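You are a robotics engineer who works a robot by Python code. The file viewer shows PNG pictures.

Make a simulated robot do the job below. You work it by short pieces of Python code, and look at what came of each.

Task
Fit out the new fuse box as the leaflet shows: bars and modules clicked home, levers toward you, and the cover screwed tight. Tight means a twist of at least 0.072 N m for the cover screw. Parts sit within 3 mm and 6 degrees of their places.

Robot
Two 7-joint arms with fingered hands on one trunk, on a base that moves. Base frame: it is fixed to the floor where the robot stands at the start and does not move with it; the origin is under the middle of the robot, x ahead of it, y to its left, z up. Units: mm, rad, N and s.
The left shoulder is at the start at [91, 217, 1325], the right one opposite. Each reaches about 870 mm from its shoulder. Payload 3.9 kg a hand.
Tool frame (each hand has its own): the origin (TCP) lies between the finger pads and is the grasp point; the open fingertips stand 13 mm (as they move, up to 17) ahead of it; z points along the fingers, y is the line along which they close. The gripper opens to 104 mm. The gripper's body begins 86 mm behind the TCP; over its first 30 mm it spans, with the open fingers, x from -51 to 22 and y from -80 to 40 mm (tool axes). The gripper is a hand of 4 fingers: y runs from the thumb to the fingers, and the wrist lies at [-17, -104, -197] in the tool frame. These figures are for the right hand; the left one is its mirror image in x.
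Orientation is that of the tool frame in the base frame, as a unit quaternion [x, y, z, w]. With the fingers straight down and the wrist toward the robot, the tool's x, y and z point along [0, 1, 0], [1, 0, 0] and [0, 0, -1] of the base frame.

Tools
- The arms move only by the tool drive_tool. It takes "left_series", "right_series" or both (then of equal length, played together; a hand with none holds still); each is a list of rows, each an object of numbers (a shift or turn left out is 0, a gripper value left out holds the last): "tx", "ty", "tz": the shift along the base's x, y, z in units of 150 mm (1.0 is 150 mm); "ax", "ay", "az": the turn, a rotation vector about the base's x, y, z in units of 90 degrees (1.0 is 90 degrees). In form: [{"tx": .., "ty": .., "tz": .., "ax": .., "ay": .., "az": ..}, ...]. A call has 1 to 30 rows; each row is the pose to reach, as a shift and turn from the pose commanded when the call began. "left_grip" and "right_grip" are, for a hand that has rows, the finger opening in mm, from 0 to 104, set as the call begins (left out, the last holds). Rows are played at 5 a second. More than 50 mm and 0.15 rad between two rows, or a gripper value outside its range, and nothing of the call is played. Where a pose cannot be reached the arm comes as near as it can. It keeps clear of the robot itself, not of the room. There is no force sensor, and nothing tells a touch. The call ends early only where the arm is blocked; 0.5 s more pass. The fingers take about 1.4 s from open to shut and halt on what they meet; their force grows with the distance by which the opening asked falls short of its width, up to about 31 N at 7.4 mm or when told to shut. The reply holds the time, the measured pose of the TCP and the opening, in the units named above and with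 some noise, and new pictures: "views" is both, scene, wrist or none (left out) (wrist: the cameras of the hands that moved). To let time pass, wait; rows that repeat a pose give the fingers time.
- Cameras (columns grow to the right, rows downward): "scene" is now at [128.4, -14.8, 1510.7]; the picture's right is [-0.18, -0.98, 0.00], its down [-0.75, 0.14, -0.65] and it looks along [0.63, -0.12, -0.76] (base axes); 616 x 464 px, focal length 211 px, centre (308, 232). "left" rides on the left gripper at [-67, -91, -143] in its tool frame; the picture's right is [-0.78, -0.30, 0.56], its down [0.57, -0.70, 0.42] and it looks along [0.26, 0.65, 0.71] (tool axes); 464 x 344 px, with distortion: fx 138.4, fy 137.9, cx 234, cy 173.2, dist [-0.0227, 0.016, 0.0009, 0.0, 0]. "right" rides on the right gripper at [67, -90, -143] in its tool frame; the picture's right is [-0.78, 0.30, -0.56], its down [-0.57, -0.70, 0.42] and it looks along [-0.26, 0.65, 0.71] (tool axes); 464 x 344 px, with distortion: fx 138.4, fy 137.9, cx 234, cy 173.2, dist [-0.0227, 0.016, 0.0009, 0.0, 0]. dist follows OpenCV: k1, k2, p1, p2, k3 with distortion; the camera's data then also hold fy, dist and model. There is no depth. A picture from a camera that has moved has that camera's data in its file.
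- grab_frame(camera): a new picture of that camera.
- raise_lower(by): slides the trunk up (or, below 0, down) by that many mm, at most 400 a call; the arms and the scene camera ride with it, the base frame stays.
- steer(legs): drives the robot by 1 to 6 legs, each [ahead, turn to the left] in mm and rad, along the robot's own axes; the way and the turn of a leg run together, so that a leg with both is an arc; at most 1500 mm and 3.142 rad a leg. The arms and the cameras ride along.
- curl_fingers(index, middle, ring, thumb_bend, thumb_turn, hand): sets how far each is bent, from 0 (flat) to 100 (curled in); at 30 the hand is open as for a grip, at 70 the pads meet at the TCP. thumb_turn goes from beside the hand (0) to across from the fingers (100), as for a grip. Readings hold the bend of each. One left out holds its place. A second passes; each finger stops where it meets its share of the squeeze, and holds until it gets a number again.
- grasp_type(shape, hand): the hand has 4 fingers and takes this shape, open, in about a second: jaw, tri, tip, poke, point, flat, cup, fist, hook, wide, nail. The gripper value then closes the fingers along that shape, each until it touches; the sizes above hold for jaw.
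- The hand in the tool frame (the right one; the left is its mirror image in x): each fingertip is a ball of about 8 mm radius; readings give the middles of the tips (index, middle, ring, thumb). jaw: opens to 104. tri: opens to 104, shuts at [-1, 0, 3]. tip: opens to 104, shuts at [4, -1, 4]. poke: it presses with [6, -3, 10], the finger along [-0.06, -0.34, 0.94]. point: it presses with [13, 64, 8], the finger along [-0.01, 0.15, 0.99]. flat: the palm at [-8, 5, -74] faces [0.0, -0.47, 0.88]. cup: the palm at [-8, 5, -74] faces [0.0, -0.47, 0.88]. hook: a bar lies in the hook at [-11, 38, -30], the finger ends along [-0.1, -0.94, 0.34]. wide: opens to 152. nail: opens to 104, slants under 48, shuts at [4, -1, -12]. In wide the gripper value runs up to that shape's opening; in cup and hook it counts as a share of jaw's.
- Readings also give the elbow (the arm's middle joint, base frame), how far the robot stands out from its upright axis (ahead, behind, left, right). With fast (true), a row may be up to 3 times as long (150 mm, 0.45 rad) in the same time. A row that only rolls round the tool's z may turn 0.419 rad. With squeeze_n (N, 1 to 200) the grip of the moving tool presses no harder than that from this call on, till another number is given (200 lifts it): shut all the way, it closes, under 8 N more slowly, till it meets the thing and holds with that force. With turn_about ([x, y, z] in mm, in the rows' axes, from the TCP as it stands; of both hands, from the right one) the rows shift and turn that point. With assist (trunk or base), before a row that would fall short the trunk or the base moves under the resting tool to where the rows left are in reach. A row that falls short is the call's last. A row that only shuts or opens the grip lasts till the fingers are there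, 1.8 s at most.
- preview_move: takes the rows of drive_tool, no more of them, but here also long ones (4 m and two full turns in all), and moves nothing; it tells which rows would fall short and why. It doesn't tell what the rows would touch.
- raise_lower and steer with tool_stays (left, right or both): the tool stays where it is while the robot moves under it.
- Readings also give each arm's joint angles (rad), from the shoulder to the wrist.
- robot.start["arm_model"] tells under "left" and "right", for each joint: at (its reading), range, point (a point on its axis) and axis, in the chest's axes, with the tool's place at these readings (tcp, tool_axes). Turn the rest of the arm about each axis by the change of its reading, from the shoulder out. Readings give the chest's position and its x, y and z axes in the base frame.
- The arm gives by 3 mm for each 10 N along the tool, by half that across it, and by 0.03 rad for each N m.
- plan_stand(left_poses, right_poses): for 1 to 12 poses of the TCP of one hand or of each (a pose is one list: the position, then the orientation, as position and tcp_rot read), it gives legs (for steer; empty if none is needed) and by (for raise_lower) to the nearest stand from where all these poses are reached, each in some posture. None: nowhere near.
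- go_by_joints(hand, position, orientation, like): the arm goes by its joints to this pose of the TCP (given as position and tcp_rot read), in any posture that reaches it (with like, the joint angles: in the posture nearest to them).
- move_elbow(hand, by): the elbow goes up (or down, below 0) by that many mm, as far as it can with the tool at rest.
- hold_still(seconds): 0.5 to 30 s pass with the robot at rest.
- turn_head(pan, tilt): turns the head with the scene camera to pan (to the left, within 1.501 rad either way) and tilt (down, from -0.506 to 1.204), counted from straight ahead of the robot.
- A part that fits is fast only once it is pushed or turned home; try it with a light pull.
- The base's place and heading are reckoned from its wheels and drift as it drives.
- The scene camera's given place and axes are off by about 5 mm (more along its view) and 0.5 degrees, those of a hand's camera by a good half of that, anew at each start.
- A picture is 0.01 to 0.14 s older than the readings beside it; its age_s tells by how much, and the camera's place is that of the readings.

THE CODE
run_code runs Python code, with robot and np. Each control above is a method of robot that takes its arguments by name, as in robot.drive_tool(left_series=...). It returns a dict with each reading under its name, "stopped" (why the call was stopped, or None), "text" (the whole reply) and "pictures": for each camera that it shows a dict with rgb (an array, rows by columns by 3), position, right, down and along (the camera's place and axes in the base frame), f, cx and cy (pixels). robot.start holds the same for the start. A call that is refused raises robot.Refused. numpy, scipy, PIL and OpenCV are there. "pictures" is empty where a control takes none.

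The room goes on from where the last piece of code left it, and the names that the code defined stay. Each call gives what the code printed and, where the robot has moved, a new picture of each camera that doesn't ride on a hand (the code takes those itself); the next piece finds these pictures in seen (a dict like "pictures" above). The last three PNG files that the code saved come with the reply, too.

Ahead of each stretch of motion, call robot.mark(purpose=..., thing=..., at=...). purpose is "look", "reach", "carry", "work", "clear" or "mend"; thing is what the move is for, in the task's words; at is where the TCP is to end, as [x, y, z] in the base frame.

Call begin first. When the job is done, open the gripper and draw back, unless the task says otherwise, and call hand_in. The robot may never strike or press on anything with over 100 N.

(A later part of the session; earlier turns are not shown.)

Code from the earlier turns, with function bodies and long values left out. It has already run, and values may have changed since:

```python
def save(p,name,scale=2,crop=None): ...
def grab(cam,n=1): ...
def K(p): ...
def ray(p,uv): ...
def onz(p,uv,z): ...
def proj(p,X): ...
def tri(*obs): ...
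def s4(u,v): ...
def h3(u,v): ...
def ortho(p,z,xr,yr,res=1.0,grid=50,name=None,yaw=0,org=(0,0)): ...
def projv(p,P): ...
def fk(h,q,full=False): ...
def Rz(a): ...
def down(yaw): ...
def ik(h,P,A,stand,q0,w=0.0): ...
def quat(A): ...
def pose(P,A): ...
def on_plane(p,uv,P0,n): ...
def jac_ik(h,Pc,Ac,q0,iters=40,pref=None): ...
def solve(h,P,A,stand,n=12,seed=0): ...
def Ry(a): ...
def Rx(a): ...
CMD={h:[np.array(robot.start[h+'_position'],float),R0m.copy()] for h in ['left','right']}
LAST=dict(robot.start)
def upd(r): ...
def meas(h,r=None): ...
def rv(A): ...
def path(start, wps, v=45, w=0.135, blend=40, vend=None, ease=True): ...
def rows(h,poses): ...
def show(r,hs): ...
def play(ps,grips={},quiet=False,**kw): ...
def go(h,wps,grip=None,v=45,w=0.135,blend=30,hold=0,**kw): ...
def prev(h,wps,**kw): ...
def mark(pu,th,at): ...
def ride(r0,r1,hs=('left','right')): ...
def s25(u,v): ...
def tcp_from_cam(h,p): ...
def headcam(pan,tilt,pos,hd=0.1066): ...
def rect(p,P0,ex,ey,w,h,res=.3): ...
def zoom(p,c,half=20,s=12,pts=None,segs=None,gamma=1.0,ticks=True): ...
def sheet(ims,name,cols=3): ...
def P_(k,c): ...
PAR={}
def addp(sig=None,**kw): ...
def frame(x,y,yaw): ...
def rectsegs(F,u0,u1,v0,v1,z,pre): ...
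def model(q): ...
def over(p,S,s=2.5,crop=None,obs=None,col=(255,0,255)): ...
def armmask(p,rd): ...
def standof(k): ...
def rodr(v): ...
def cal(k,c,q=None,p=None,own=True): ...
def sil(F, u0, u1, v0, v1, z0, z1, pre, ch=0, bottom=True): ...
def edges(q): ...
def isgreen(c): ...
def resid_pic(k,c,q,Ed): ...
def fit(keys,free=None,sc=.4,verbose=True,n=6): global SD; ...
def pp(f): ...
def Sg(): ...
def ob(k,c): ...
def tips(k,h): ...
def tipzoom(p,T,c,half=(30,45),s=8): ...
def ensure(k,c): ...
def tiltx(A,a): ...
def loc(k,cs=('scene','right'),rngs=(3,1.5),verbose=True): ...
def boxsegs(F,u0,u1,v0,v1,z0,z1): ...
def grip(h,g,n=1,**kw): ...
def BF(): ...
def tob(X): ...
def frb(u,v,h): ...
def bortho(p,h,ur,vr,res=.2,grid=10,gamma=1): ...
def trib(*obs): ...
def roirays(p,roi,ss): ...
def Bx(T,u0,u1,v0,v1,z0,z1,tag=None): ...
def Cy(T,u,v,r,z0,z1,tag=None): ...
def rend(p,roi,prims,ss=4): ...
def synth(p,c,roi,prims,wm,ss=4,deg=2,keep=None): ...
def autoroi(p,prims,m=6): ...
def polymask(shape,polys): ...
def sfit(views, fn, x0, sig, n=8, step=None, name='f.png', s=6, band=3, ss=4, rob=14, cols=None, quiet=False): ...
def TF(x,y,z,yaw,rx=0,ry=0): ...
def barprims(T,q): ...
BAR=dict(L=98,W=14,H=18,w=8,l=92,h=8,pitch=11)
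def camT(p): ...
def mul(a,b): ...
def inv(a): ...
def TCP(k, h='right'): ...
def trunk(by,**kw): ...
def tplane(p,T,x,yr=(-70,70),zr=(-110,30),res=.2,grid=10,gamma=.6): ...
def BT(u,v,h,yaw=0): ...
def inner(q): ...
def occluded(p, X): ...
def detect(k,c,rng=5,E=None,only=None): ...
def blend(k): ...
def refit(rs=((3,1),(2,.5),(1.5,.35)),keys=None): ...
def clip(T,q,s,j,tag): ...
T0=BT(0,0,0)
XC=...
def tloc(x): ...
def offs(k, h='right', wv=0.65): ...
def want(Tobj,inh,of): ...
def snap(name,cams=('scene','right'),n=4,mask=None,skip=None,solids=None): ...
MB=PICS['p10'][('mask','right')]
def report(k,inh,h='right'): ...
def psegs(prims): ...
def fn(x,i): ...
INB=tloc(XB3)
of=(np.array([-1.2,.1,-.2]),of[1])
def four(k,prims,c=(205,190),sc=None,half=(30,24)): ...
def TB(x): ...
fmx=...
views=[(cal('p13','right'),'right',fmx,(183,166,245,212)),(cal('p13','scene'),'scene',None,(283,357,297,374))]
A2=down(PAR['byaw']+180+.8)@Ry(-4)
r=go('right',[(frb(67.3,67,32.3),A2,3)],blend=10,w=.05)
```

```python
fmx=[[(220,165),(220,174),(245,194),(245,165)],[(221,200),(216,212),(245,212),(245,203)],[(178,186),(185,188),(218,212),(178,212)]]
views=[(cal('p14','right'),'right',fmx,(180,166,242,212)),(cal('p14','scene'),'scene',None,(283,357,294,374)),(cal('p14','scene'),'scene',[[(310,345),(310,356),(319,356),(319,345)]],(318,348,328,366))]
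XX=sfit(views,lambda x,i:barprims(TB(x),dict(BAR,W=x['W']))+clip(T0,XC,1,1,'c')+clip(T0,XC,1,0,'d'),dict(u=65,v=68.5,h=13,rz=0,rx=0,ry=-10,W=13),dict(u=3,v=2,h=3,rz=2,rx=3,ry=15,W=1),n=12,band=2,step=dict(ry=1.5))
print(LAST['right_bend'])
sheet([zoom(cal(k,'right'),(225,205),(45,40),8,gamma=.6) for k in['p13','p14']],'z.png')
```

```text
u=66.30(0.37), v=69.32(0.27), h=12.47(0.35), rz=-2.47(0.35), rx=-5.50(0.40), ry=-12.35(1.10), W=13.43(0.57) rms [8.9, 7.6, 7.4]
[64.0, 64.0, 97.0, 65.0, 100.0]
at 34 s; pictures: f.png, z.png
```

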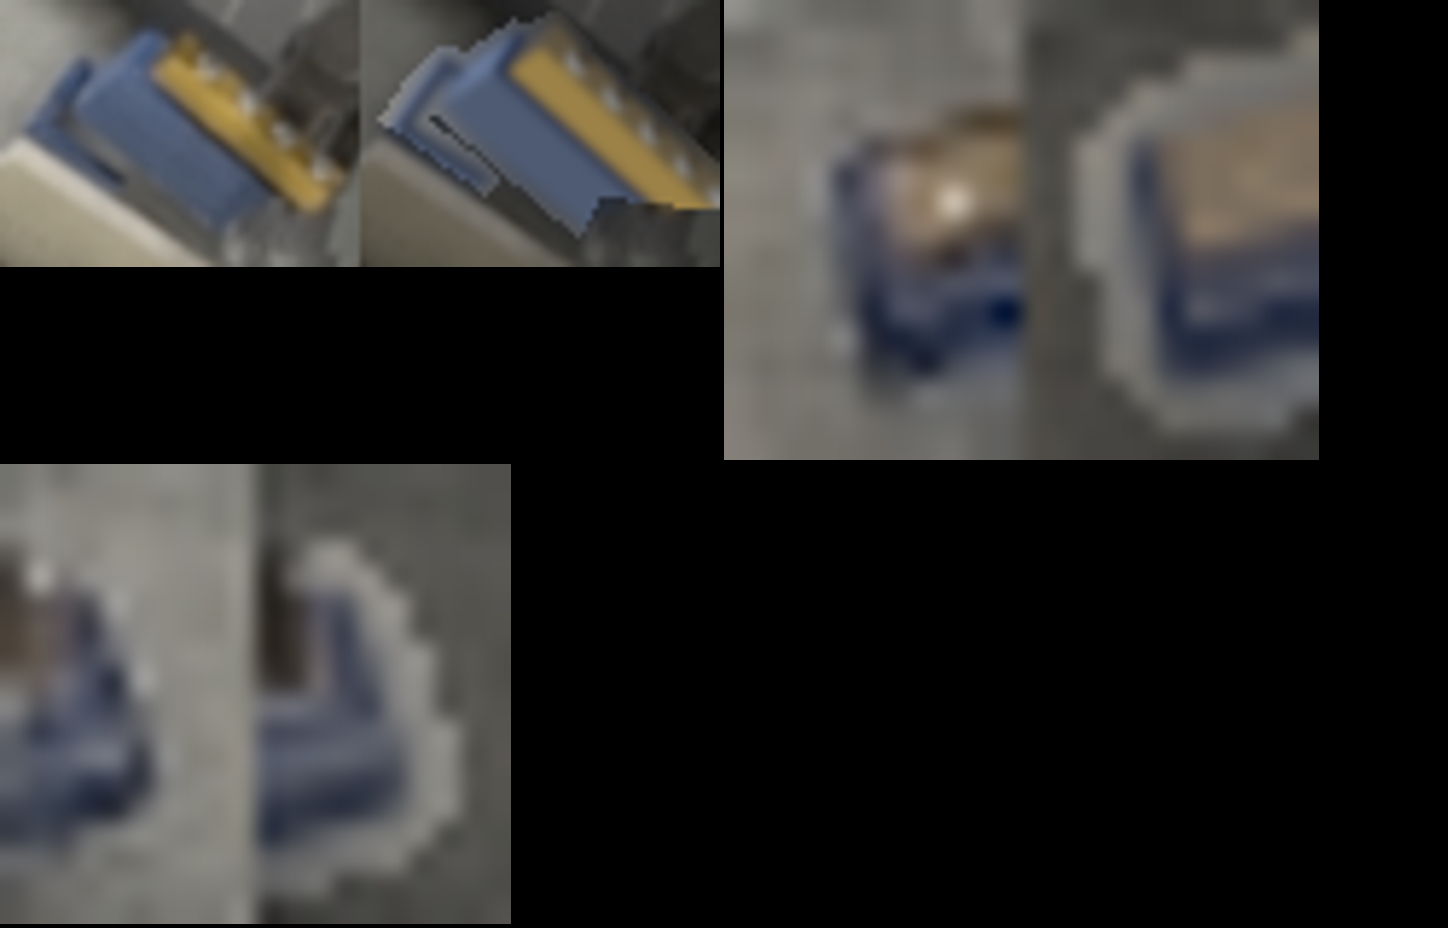

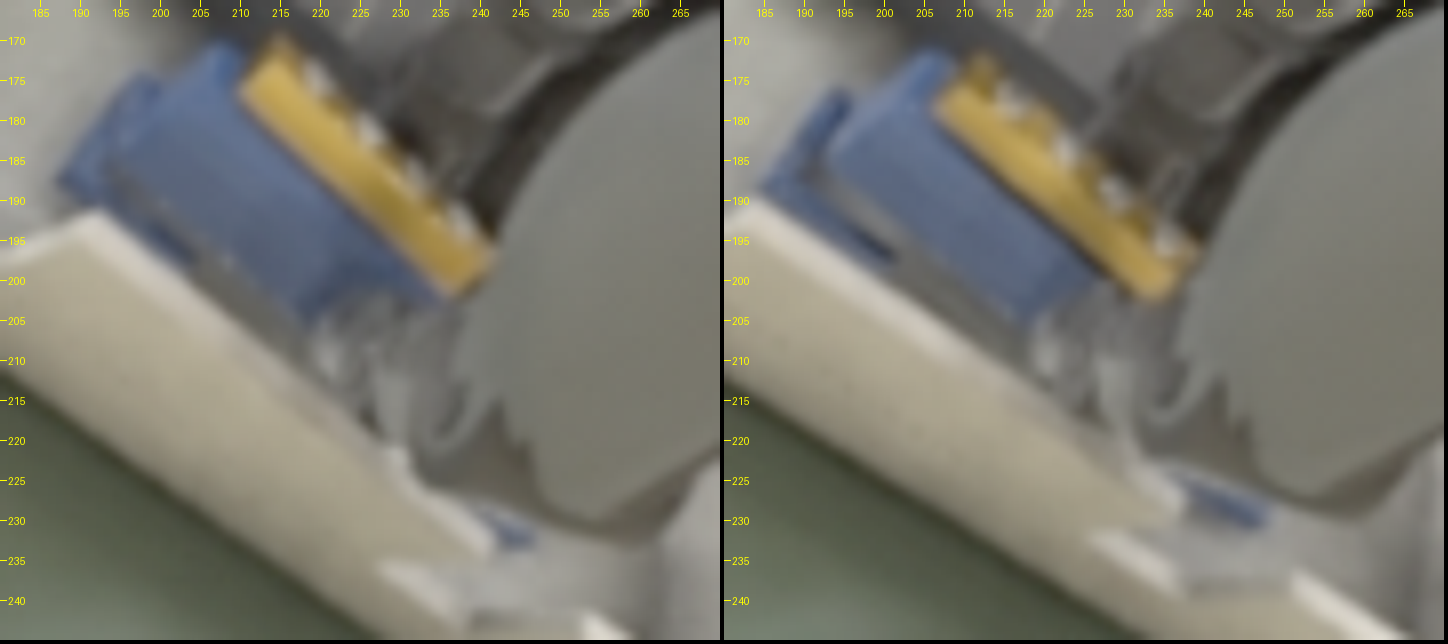

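```python
r=grip('right',0,squeeze_n=12);print(r['right_fingertips'],r['right_bend'])
d=snap('p15',mask=MB,skip=['dkb']);loc('p15');print(tob(TCP('p15')[0]))
def barfit(k,x0,n=12,s=1):
    views=[(cal(k,'right'),'right',fmx,(180,166,242,212)),(cal(k,'scene'),'scene',None,(283,357,294,374)),(cal(k,'scene'),'scene',[[(310,345),(310,356),(319,356),(319,345)]],(318,348,328,366))]
    return sfit(views,lambda x,i:barprims(TB(x),BAR)+clip(T0,XC,s,1,'c')+clip(T0,XC,s,0,'d'),x0,dict(u=3,v=2,h=3,rz=2,rx=3,ry=15),n=n,band=2,step=dict(ry=1.5))
BAR.update(W=13.5)
XX=barfit('p15',dict(u=66,v=69,h=11,rz=-1,rx=-4,ry=-5))
four('p15',barprims(TB(XX),BAR))
```

```text
right t 35.3 pos [605.8 -36.9 872. ] err [-0.91 -1.51 -0.46] roterr [-0.02 -0.01  0.  ] grip 12.7 q [0.846, 0.632, -1.112, 1.599, 1.625, -1.747, -2.11] elb [506.1, -294.2, 1154.1]
[[7.9, 14.1, 3.6], [-10.7, 14.2, 4.4], [-30.3, -6.0, -62.2], [0.0, -12.5, 1.9]] [65.0, 66.0, 100.0, 65.0, 100.0]
('p15', 'scene') 671 med 0.09 [ 0.18 -0.23  0.2 ] [ 0.02 -0.01  0.01]
('p15', 'right') 479 med 0.10 [ 0.33  0.46 -0.41] [ 0.07  0.04 -0.05]
[65.87 66.36 32.11]
u=66.78(0.41), v=69.07(0.26), h=11.45(0.42), rz=-1.74(0.38), rx=-6.53(0.41), ry=-10.43(1.19) rms [8.8, 6.6, 6.9]
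at 35 s; pictures: scene, f.png, z.png
```

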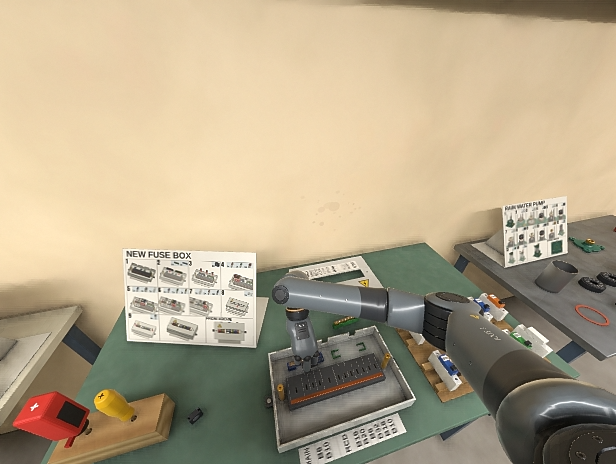

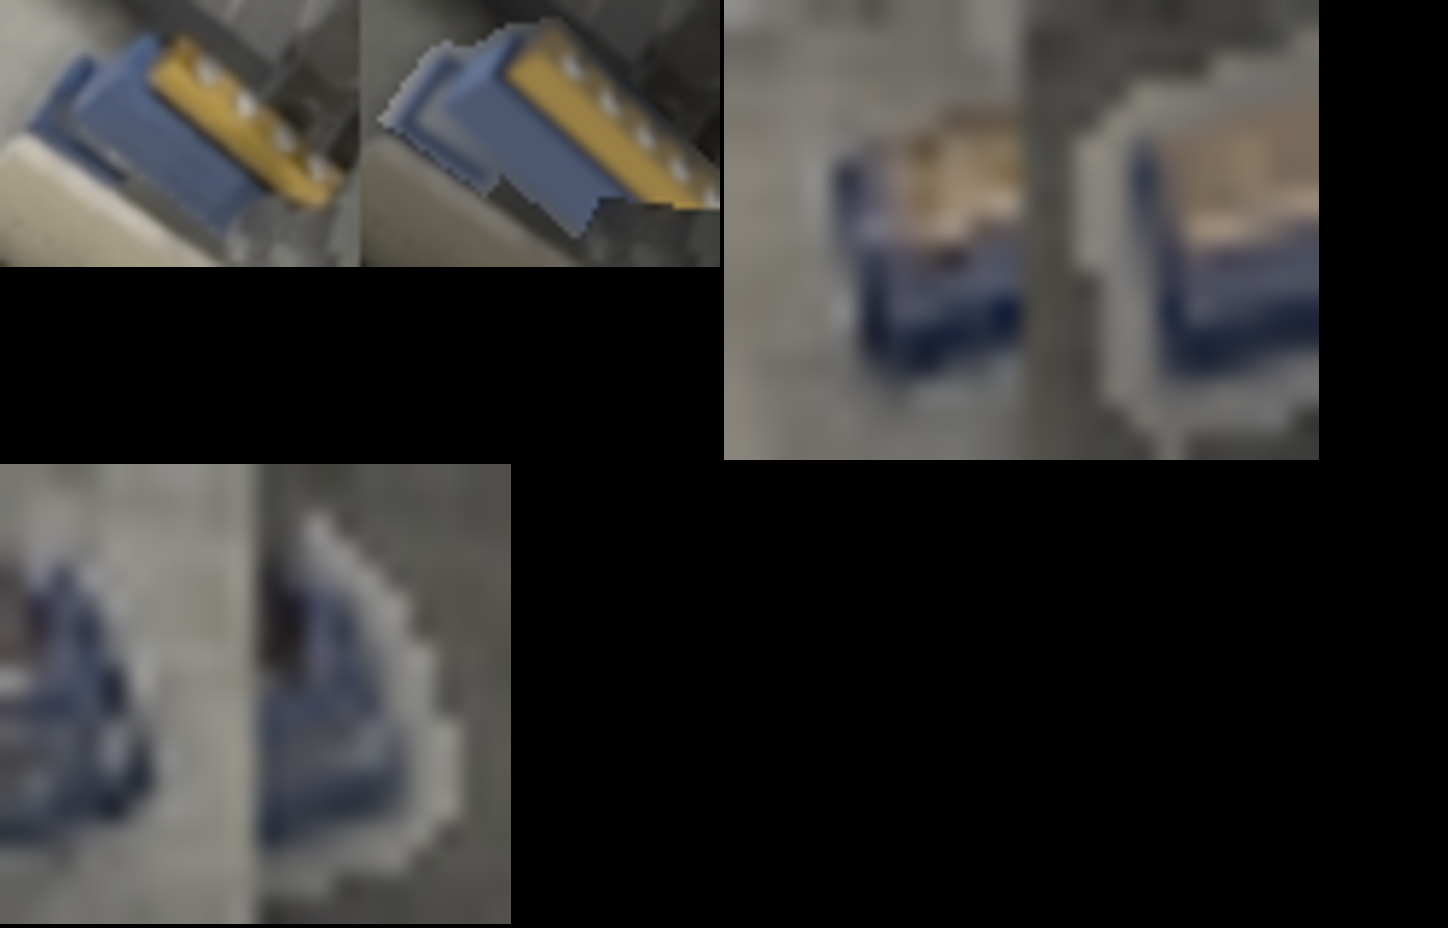

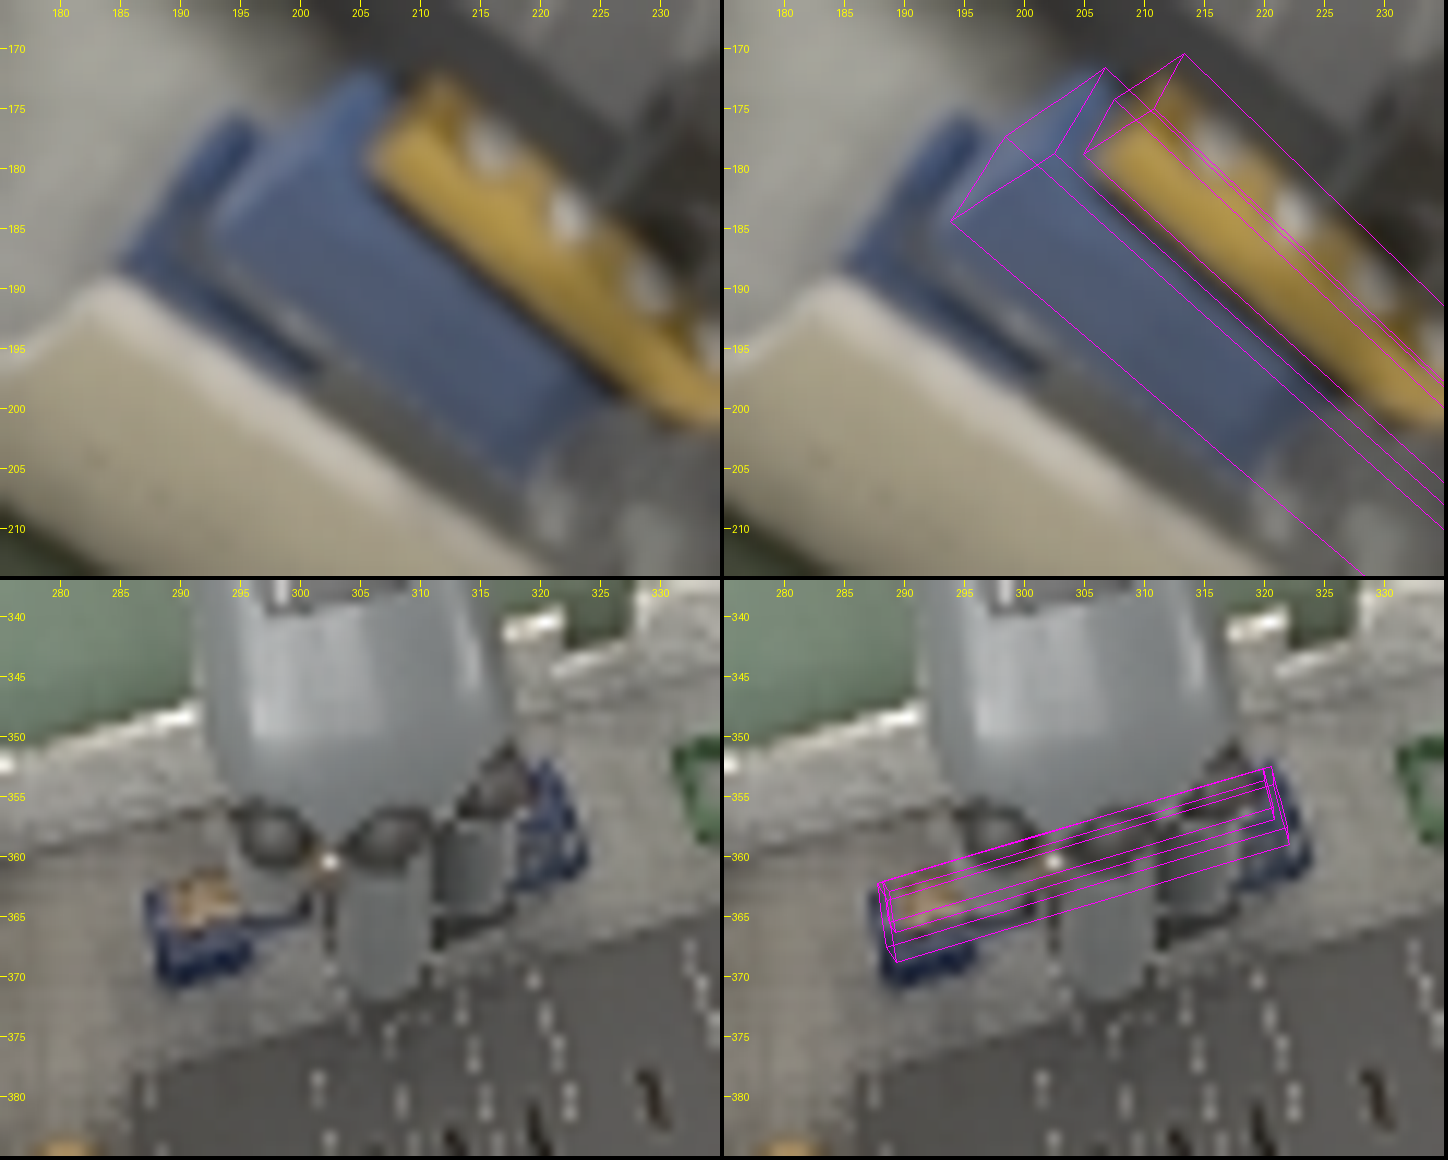

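```python
xb=dict(u=66.6,v=69,h=11.8,rz=-1.3,rx=-5.5,ry=-9)
INB=mul(inv(TCP('p15')),TB(xb));of=offs('p15');print(of[0],INB[0])
mark('work','blue bar',frb(66.5,67,25))
W1=want(TB(dict(u=67,v=68.7,h=10,rz=0,rx=-3,ry=-9)),INB,of);W2=want(TB(dict(u=67,v=68.7,h=7,rz=0,rx=0,ry=-9)),INB,of);W3=want(TB(dict(u=67,v=68.7,h=4,rz=0,rx=0,ry=-9)),INB,of)
r=go('right',[W1+(2,),W2+(2,),W3+(2,)],blend=10,w=.03);print(r['right_fingertips'])
d=snap('p16',mask=MB,skip=['dkb']);loc('p16');print(tob(TCP('p16')[0]),tob(CMD['right'][0]));report('p16',INB)
four('p16',barprims(BT(66.5,68.7,3.5),BAR))
```

```text
[-1.19 -1.05 -0.29] [-1.2  -0.77 20.44]
right t 36.8 pos [606.1 -37.3 867.3] err [-1.16  0.03  2.9 ] roterr [-0.14 -0.28  0.21] grip 11.8 q [0.812, 0.661, -1.084, 1.607, 1.635, -1.714, -2.211] elb [500.8, -308.2, 1152.3]
[[7.9, 14.1, 3.6], [-10.7, 14.2, 4.4], [-29.9, -5.6, -64.1], [0.0, -11.0, 2.3]]
('p16', 'scene') 675 med 0.10 [ 0.25 -0.18  0.17] [ 0.03 -0.01  0.  ]
('p16', 'right') 491 med 0.10 [-0.1  -0.13  0.31] [-0.    0.11 -0.07]
[65.06 64.66 27.58] [67.63 65.01 24.24]
cam obj in box [65.82 69.23  7.62] [-0.04 -9.28  0.09]
read obj in box [67.23 69.71  7.18] [-0.16 -9.27  0.18]
at 37 s; pictures: scene, z.png
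```

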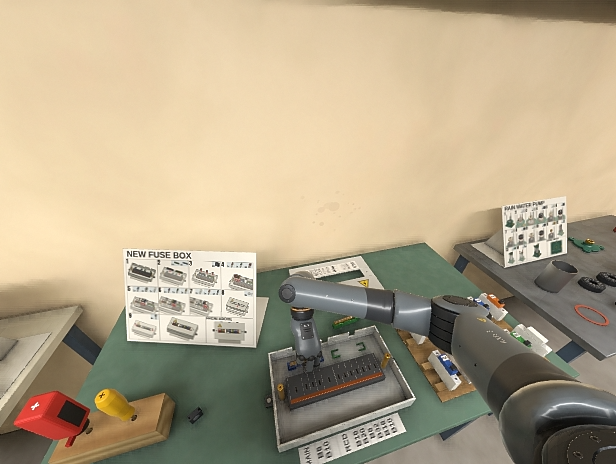

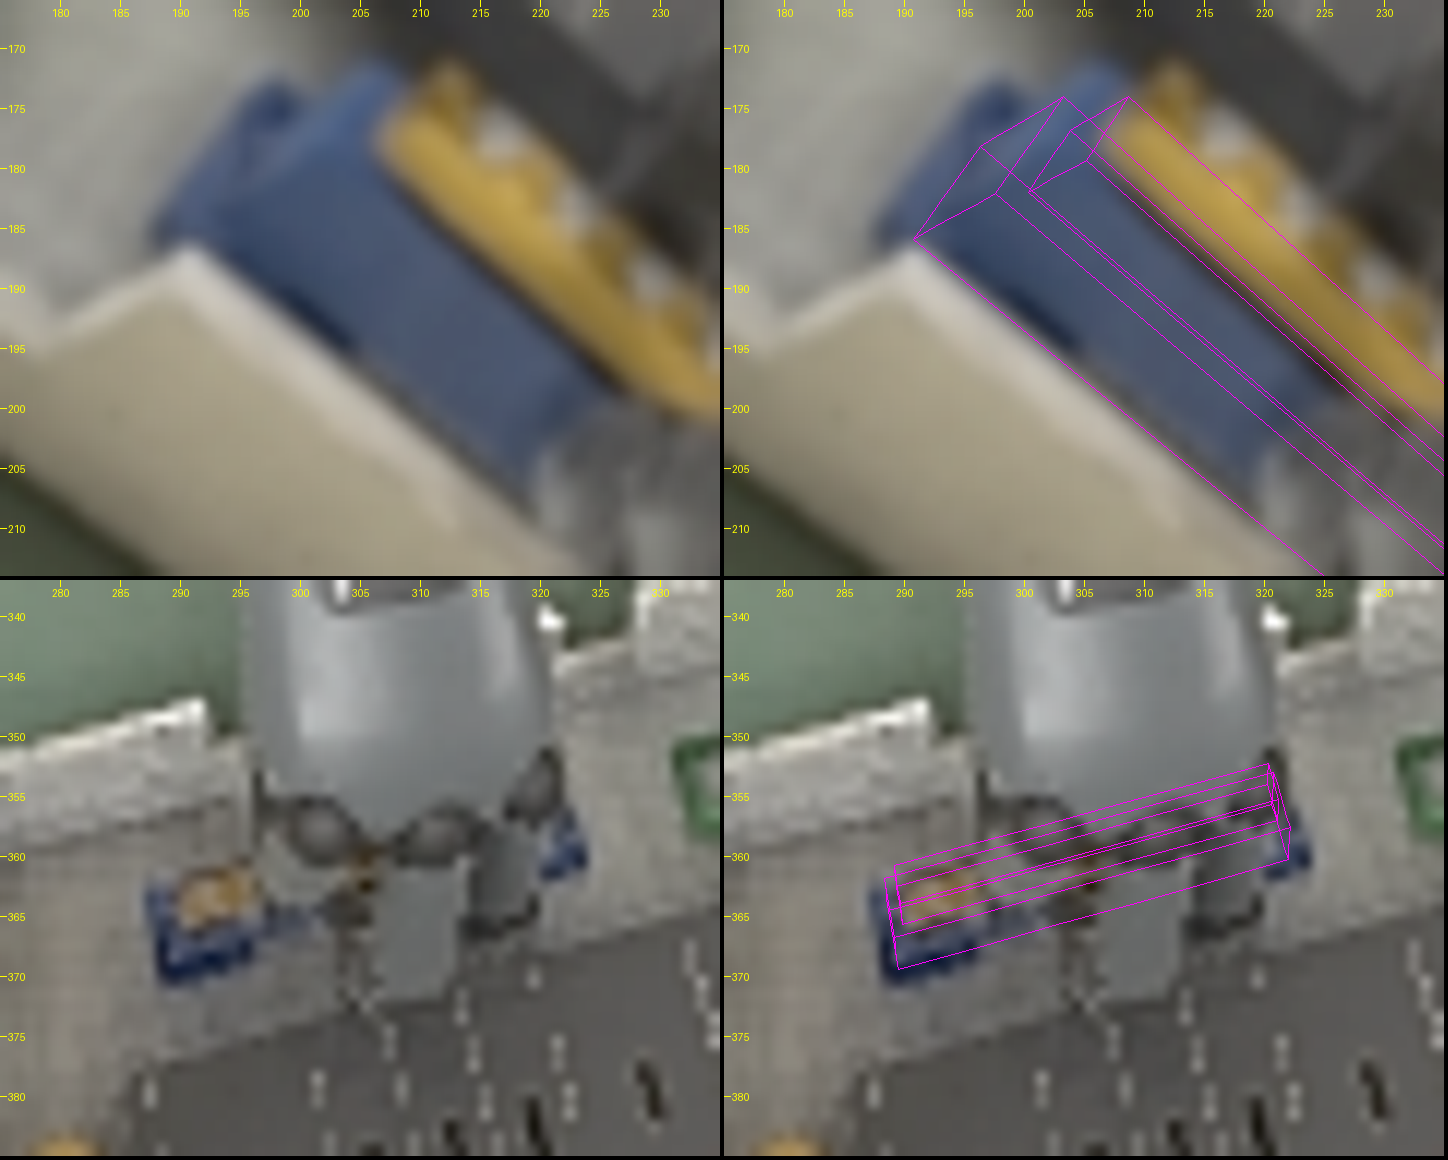

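```python
def chroma(p,ch=1,g=4):
    a=p['rgb'].astype(float)+3;r=np.log(a[...,ch]/a[...,0]);o=dict(p);o['rgb']=np.repeat(np.clip(100+r*60*g,0,255).astype(np.uint8)[...,None],3,2);return o
p=cal('p10','right');p16=cal('p16','right')
def hl(u,v0,v1,hs): return [(frb(u,v0,h),frb(u,v1,h)) for h in hs]
sg_=hl(77.1,-122,-99,[3,7,11])+hl(58.8,-119,-99,[3,7,11])
sheet([zoom(p,(66,102),(36,24),10,gamma=.6),zoom(chroma(p),(66,102),(36,24),10,segs=sg_),zoom(p16,frb(66,-110,6),(36,24),10,gamma=.6),zoom(chroma(p16),frb(66,-110,6),(36,24),10,segs=sg_),zoom(p16,frb(34,-120,8),(36,24),10,gamma=.45),zoom(p16,frb(34,-120,8),(36,24),10,gamma=.45,segs=hl(33.9,-133.6,-90,[3,7,11,21.3]))],'z.png',2)
```

```text
at 37 s; pictures: z.png
```

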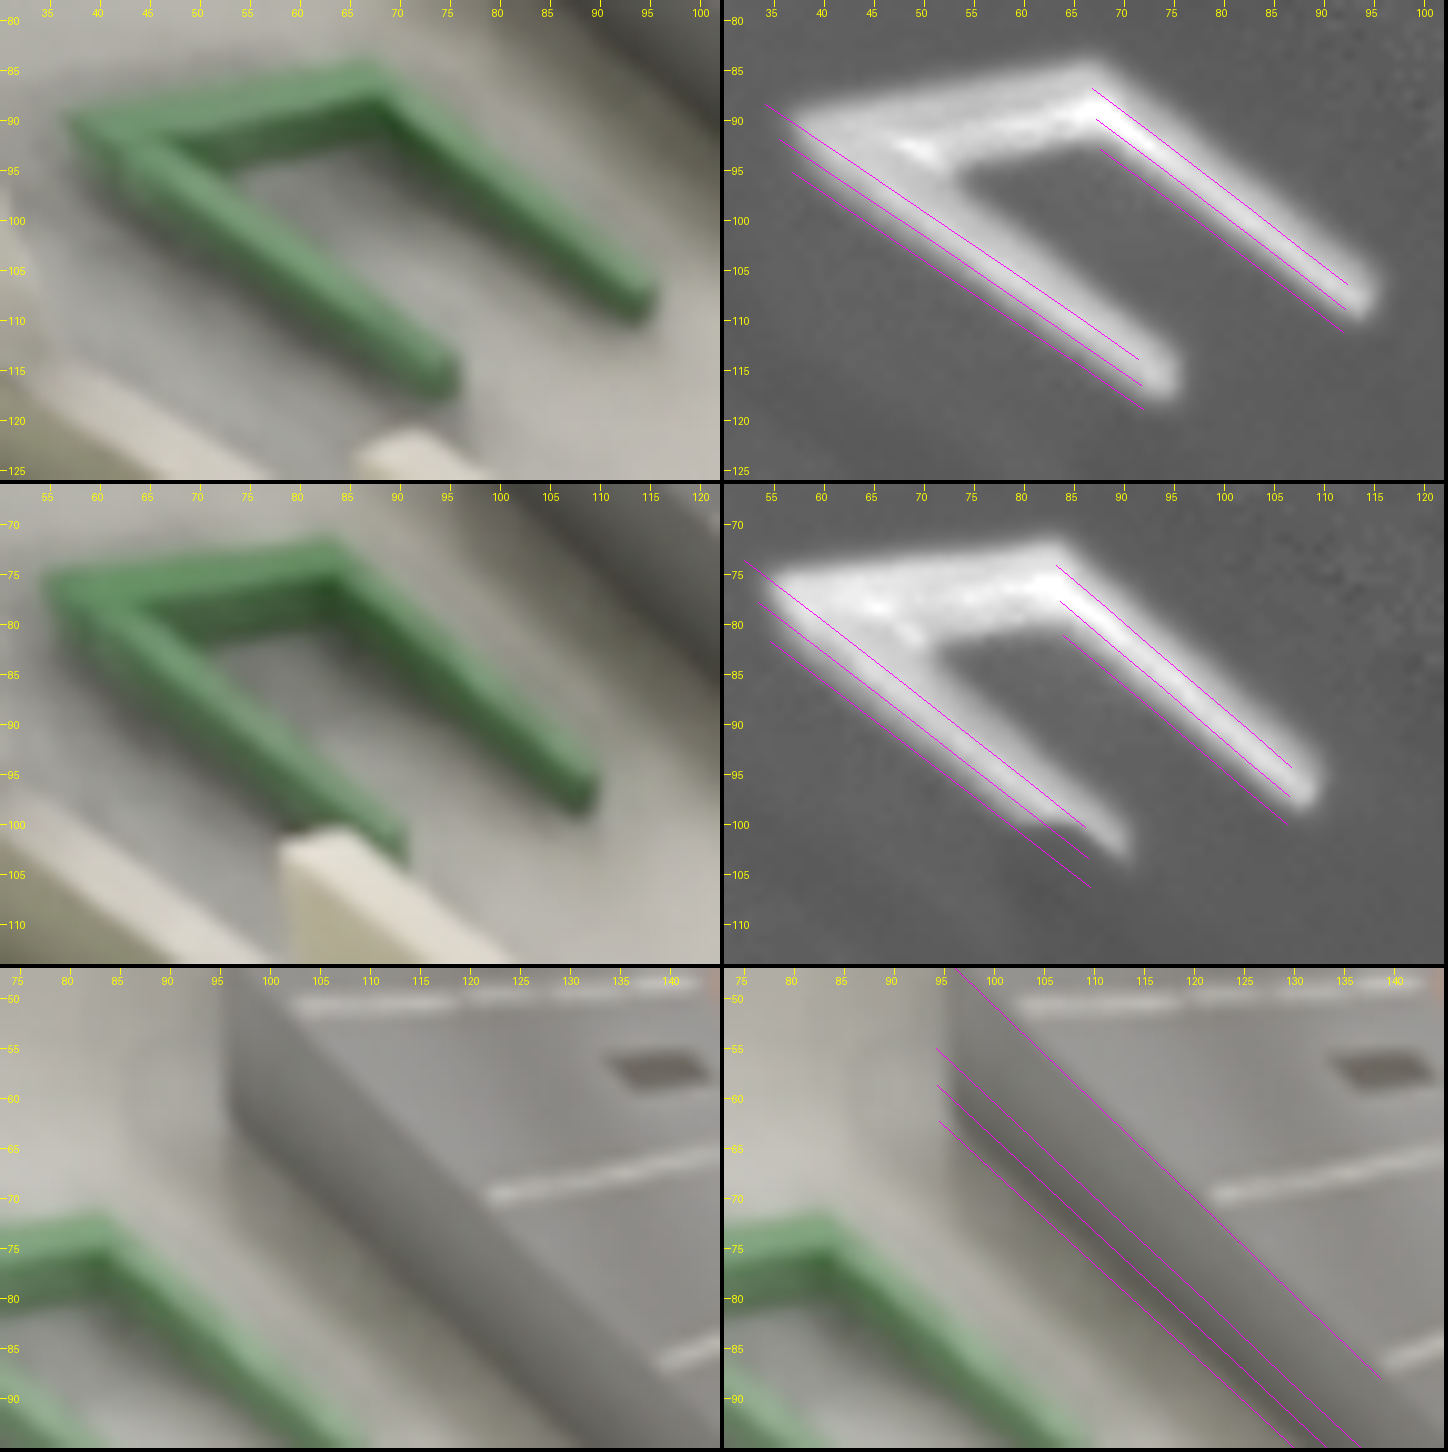

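```python
mark('mend','blue bar',frb(66.5,67,33))
r=go('right',[(CMD['right'][0]+[0,0,3],None,4)],blend=5)
r=upd(robot.curl_fingers(index=60,middle=60,hand='right'));show(r,['right']);print(r['right_fingertips'],r['right_bend'])
A2=down(PAR['byaw']+180+.5)@Ry(-3)
r=go('right',[(frb(68.2,67.5,33.5),A2,4)],blend=10,w=.06);print(r['right_fingertips'],r['right_bend'])
d=snap('p17',mask=MB,skip=['dkb']);loc('p17');print(tob(TCP('p17')[0]))
four('p17',barprims(BT(66.5,68.7,4.3),BAR))
```

```text
right t 37.3 pos [606.1 -37.2 867.5] err [-1.16  0.13  0.1 ] roterr [-0.16 -0.1  -0.02] grip 11.8 q [0.812, 0.661, -1.084, 1.611, 1.637, -1.716, -2.208] elb [500.8, -308.2, 1152.3]
right t 38.5 pos [605.8 -38.1 866.4] err [-1.46 -0.77 -1.  ] roterr [-0.16 -0.1  -0.02] grip 14.9 q [0.813, 0.66, -1.082, 1.607, 1.637, -1.716, -2.21] elb [500.8, -308.2, 1152.3]
[[8.7, 19.5, 3.9], [-11.0, 20.7, 3.6], [-29.9, -5.6, -64.1], [-0.2, -8.8, 1.1]] [60.0, 60.0, 100.0, 63.0, 100.0]
right t 39.7 pos [607.3 -33.6 874.5] err [-0.25  1.2   0.84] roterr [ 0.09 -0.01 -0.11] grip 15.2 q [0.853, 0.621, -1.11, 1.588, 1.621, -1.756, -2.091] elb [508.4, -296.1, 1153.6]
[[9.3, 19.1, 3.9], [-11.0, 20.7, 3.6], [-29.9, -5.6, -64.1], [-0.2, -8.8, 1.1]] [61.0, 61.0, 100.0, 63.0, 100.0]
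('p17', 'scene') 674 med 0.09 [ 0.13 -0.13  0.15] [ 0.03 -0.01  0.01]
('p17', 'right') 486 med 0.10 [-0.29 -0.21 -0.02] [ 0.13  0.08 -0.03]
[67.87 68.17 33.82]
at 40 s; pictures: scene, z.png
```

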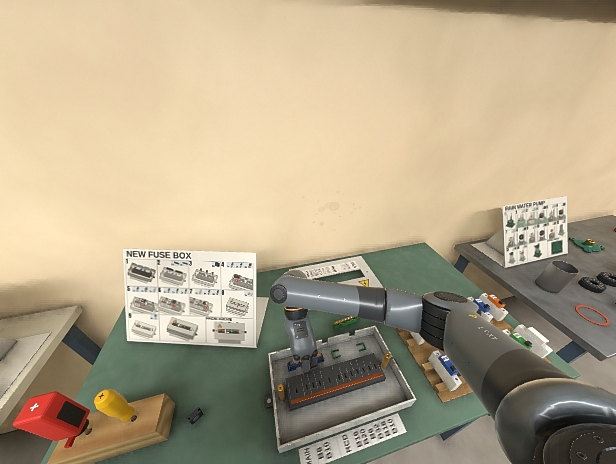

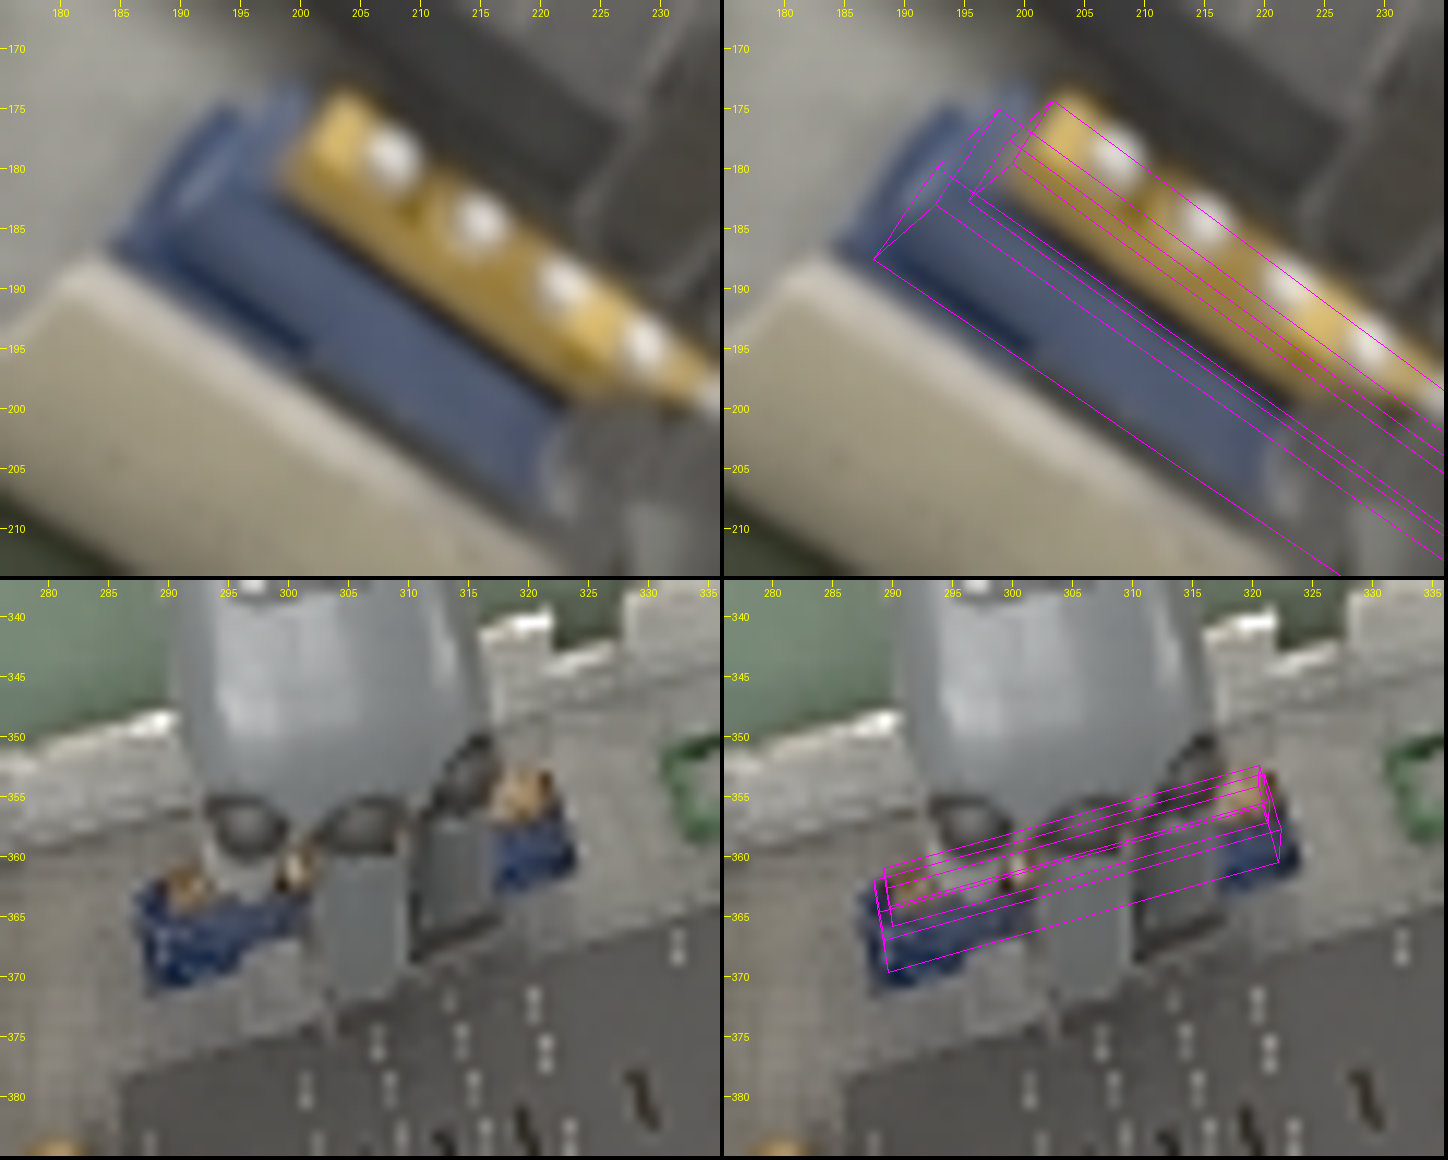

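```python
XC.update(fl=4.3,top=10.5)
fmx=[[(200,165),(203,171),(245,200),(245,165)],[(222,199),(218,212),(245,212),(245,200)],[(178,185),(183,186),(222,212),(178,212)]]
def barfit2(k,x0,s=1,sig=dict(u=.6,v=.5,h=3,rz=.5,rx=2,ry=3),n=6):
    views=[(cal(k,'right'),'right',fmx,(180,166,242,212))]
    return sfit(views,lambda x,i:barprims(TB(x),BAR)+clip(T0,XC,s,1,'c')+clip(T0,XC,s,0,'d'),x0,sig,n=n,band=2,step=dict(ry=1.5))
x17=barfit2('p17',dict(u=66.5,v=68.7,h=6,rz=0,rx=0,ry=0))
mark('work','blue bar',frb(66.5,67.5,29))
r=go('right',[(frb(67,67.5,32.3),A2,3)],grip=0,squeeze_n=200,blend=5,hold=3);print(r['right_fingertips'],r['right_bend'])
z0=r['right_position'][2]
r=go('right',[(frb(67,67.5,23),A2,2.5)],blend=5,hold=1);print(r['right_fingertips'],r['right_bend'])
d=snap('p18',mask=MB,skip=['dkb']);loc('p18');print(tob(TCP('p18')[0]))
x18=barfit2('p18',dict(u=66.5,v=68.7,h=5,rz=0,rx=0,ry=0))
four('p18',barprims(BT(66.5,68.7,4.3),BAR))
```

```text
u=65.34(0.39), v=68.06(0.24), h=7.84(0.54), rz=-0.30(0.32), rx=0.56(0.46), ry=2.60(0.85) rms [9.7]
right t 40.9 pos [606.1 -35.  873.9] err [-0.25 -0.07  1.44] roterr [ 0.16  0.08 -0.11] grip 6.9 q [0.852, 0.623, -1.112, 1.593, 1.621, -1.756, -2.089] elb [504.9, -295.0, 1155.7]
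[[7.9, 9.8, 4.6], [-10.9, 9.9, 3.9], [-30.1, -6.7, -54.9], [0.1, -12.8, 2.3]] [68.0, 68.0, 96.0, 66.0, 100.0]
right t 42.2 pos [604.6 -33.9 871.8] err [-1.75  1.03  8.64] roterr [ 0.16  0.08 -0.11] grip 7.4 q [0.848, 0.618, -1.114, 1.585, 1.618, -1.754, -2.096] elb [504.0, -289.4, 1154.4]
[[8.3, 9.4, 4.4], [-10.9, 9.3, 2.2], [-30.6, -6.9, -56.8], [0.1, -12.8, 2.3]] [69.0, 70.0, 97.0, 66.0, 100.0]
('p18', 'scene') 673 med 0.09 [ 0.21 -0.26  0.1 ] [ 0.03 -0.01  0.  ]
('p18', 'right') 531 med 0.10 [-0.06 -0.01 -0.27] [ 0.08 -0.   -0.06]
[64.72 68.38 31.78]
u=65.45(0.44), v=68.06(0.24), h=7.79(0.71), rz=-0.33(0.35), rx=0.35(0.54), ry=6.25(0.99) rms [10.0]
at 42 s; pictures: scene, f.png, z.png
```

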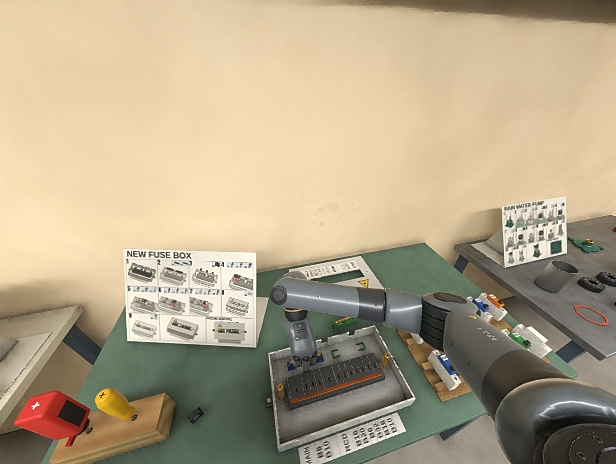

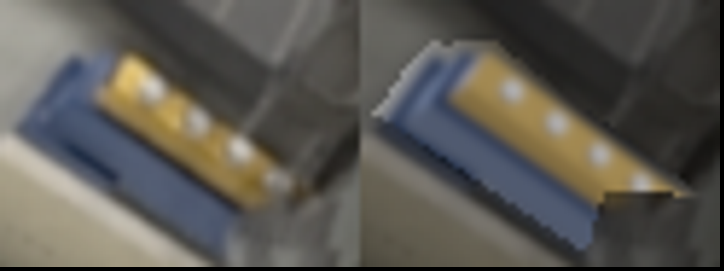

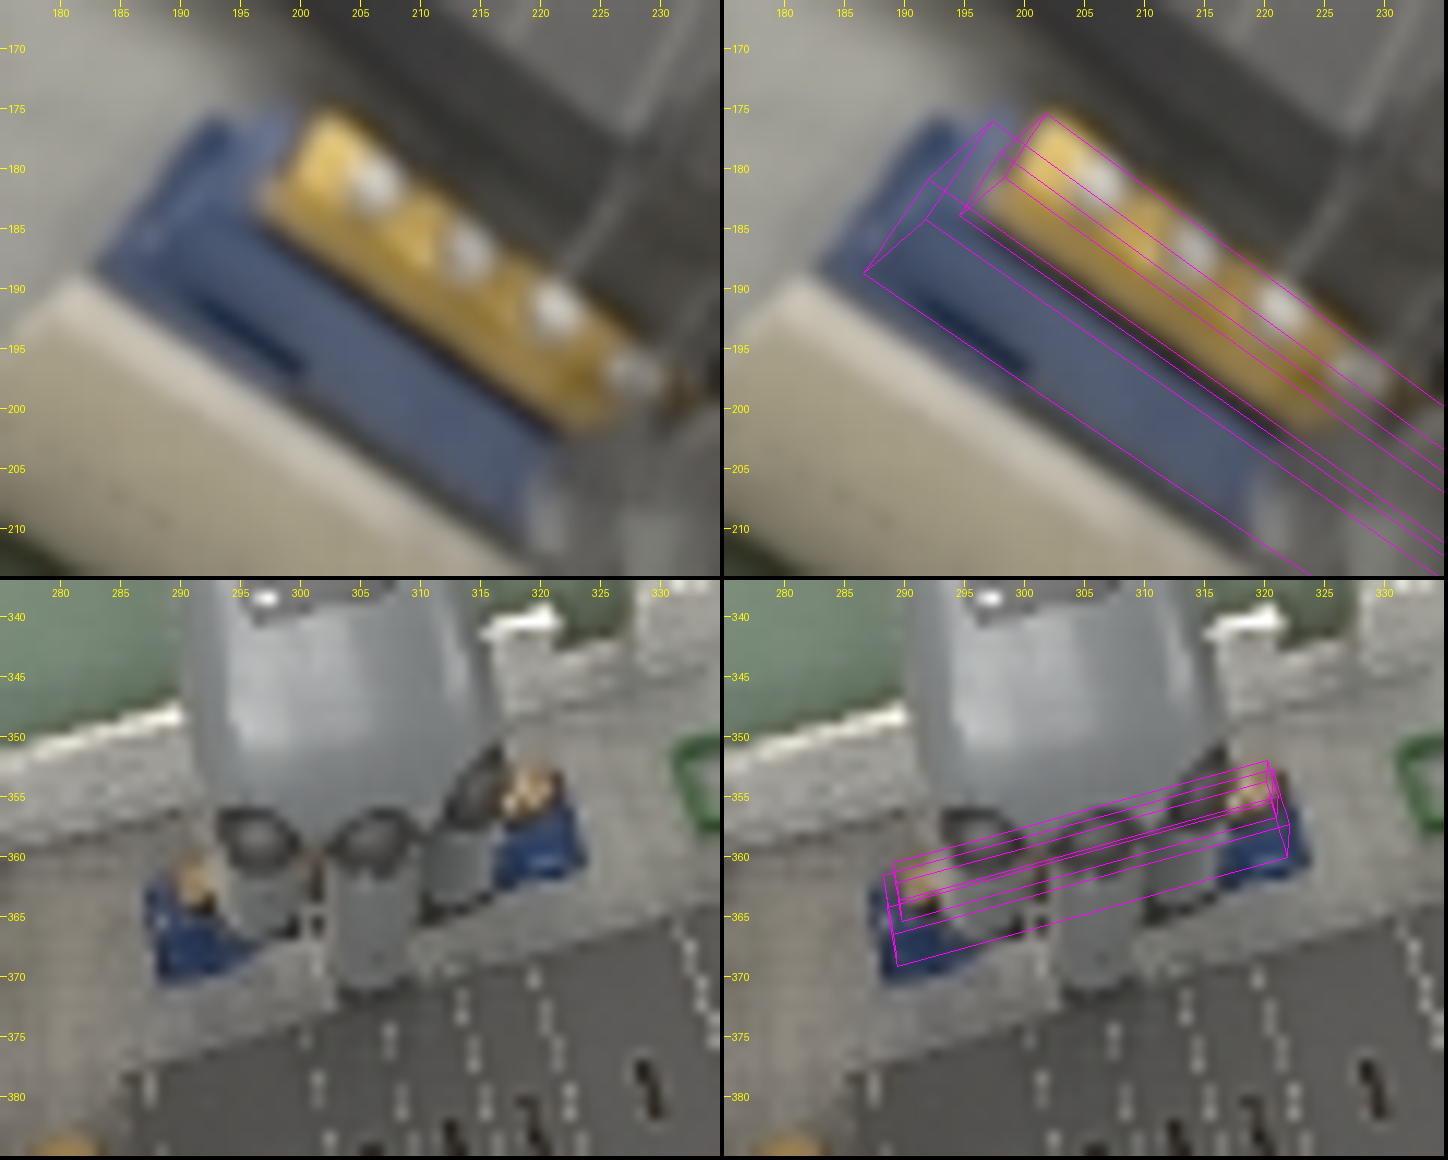

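```python
def barfit3(k,x0,s=1,n=8):
    views=[(cal(k,'right'),'right',fmx,(180,166,242,212)),(cal(k,'scene'),'scene',None,(283,357,293,374)),(cal(k,'scene'),'scene',[[(310,345),(310,352),(318,351),(318,345)]],(317,348,328,366))]
    return sfit(views,lambda x,i:barprims(TB(x),BAR)+clip(T0,XC,s,1,'c')+clip(T0,XC,s,0,'d'),x0,dict(u=.5,v=.5,h=3,rz=.3,rx=1,ry=3),n=n,band=2,step=dict(ry=1.5))
for k in['p17','p18']: barfit3(k,dict(u=66.5,v=68.7,h=6,rz=0,rx=0,ry=0))
for k,uv in [('p17',[(207.5,178.7),(215,184.3),(222.2,189.8)]),('p18',[(206.3,181),(213.8,186.5),(221.3,191.6)])]:
    print(k,[tob(on_plane(cal(k,'right'),x,frb(66.5,0,0),Rz(PAR['byaw'])[:,0])) for x in uv])
r=go('right',[(frb(67,67.5,37.5),A2,4)],blend=5,hold=1);print(r['right_fingertips'],r['right_bend'])
d=snap('p19',mask=MB,skip=['dkb']);loc('p19');print(tob(TCP('p19')[0]))
barfit3('p19',dict(u=66.5,v=68.7,h=6,rz=0,rx=0,ry=0))
four('p19',barprims(BT(66.5,68.7,4.3),BAR))
```

```text
u=65.17(0.31), v=68.21(0.18), h=6.30(0.33), rz=-0.12(0.21), rx=-0.05(0.29), ry=0.72(0.79) rms [9.8, 7.2, 8.0]
u=65.58(0.37), v=68.59(0.25), h=4.34(0.37), rz=-0.14(0.23), rx=-0.29(0.41), ry=1.13(0.98) rms [10.2, 7.2, 8.2]
p17 [array([66.5 , 28.74, 36.94]), array([66.5 , 39.9 , 36.85]), array([66.5 , 51.21, 36.53])]
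p18 [array([66.5 , 29.24, 34.27]), array([66.5 , 40.22, 34.26]), array([66.5 , 51.17, 34.93])]
right t 43.7 pos [606.1 -34.7 876.3] err [-0.25  0.23 -1.36] roterr [-0.08 -0.02 -0.03] grip 4.1 q [0.85, 0.627, -1.105, 1.602, 1.625, -1.761, -2.082] elb [507.2, -295.2, 1155.1]
[[7.0, 9.0, 4.1], [-10.4, 8.3, 4.4], [-30.6, -6.9, -56.8], [0.6, -11.1, 1.9]] [69.0, 70.0, 97.0, 67.0, 100.0]
('p19', 'scene') 667 med 0.09 [ 0.11 -0.15  0.16] [ 0.03 -0.01  0.  ]
('p19', 'right') 558 med 0.12 [ 0.43 -0.14 -0.51] [ 0.08  0.07 -0.02]
[66.01 68.14 36.64]
u=66.60(0.35), v=68.85(0.24), h=5.36(0.41), rz=-0.27(0.23), rx=-0.07(0.39), ry=-2.36(0.99) rms [10.1, 6.4, 7.8]
at 44 s; pictures: scene, f.png, z.png
```

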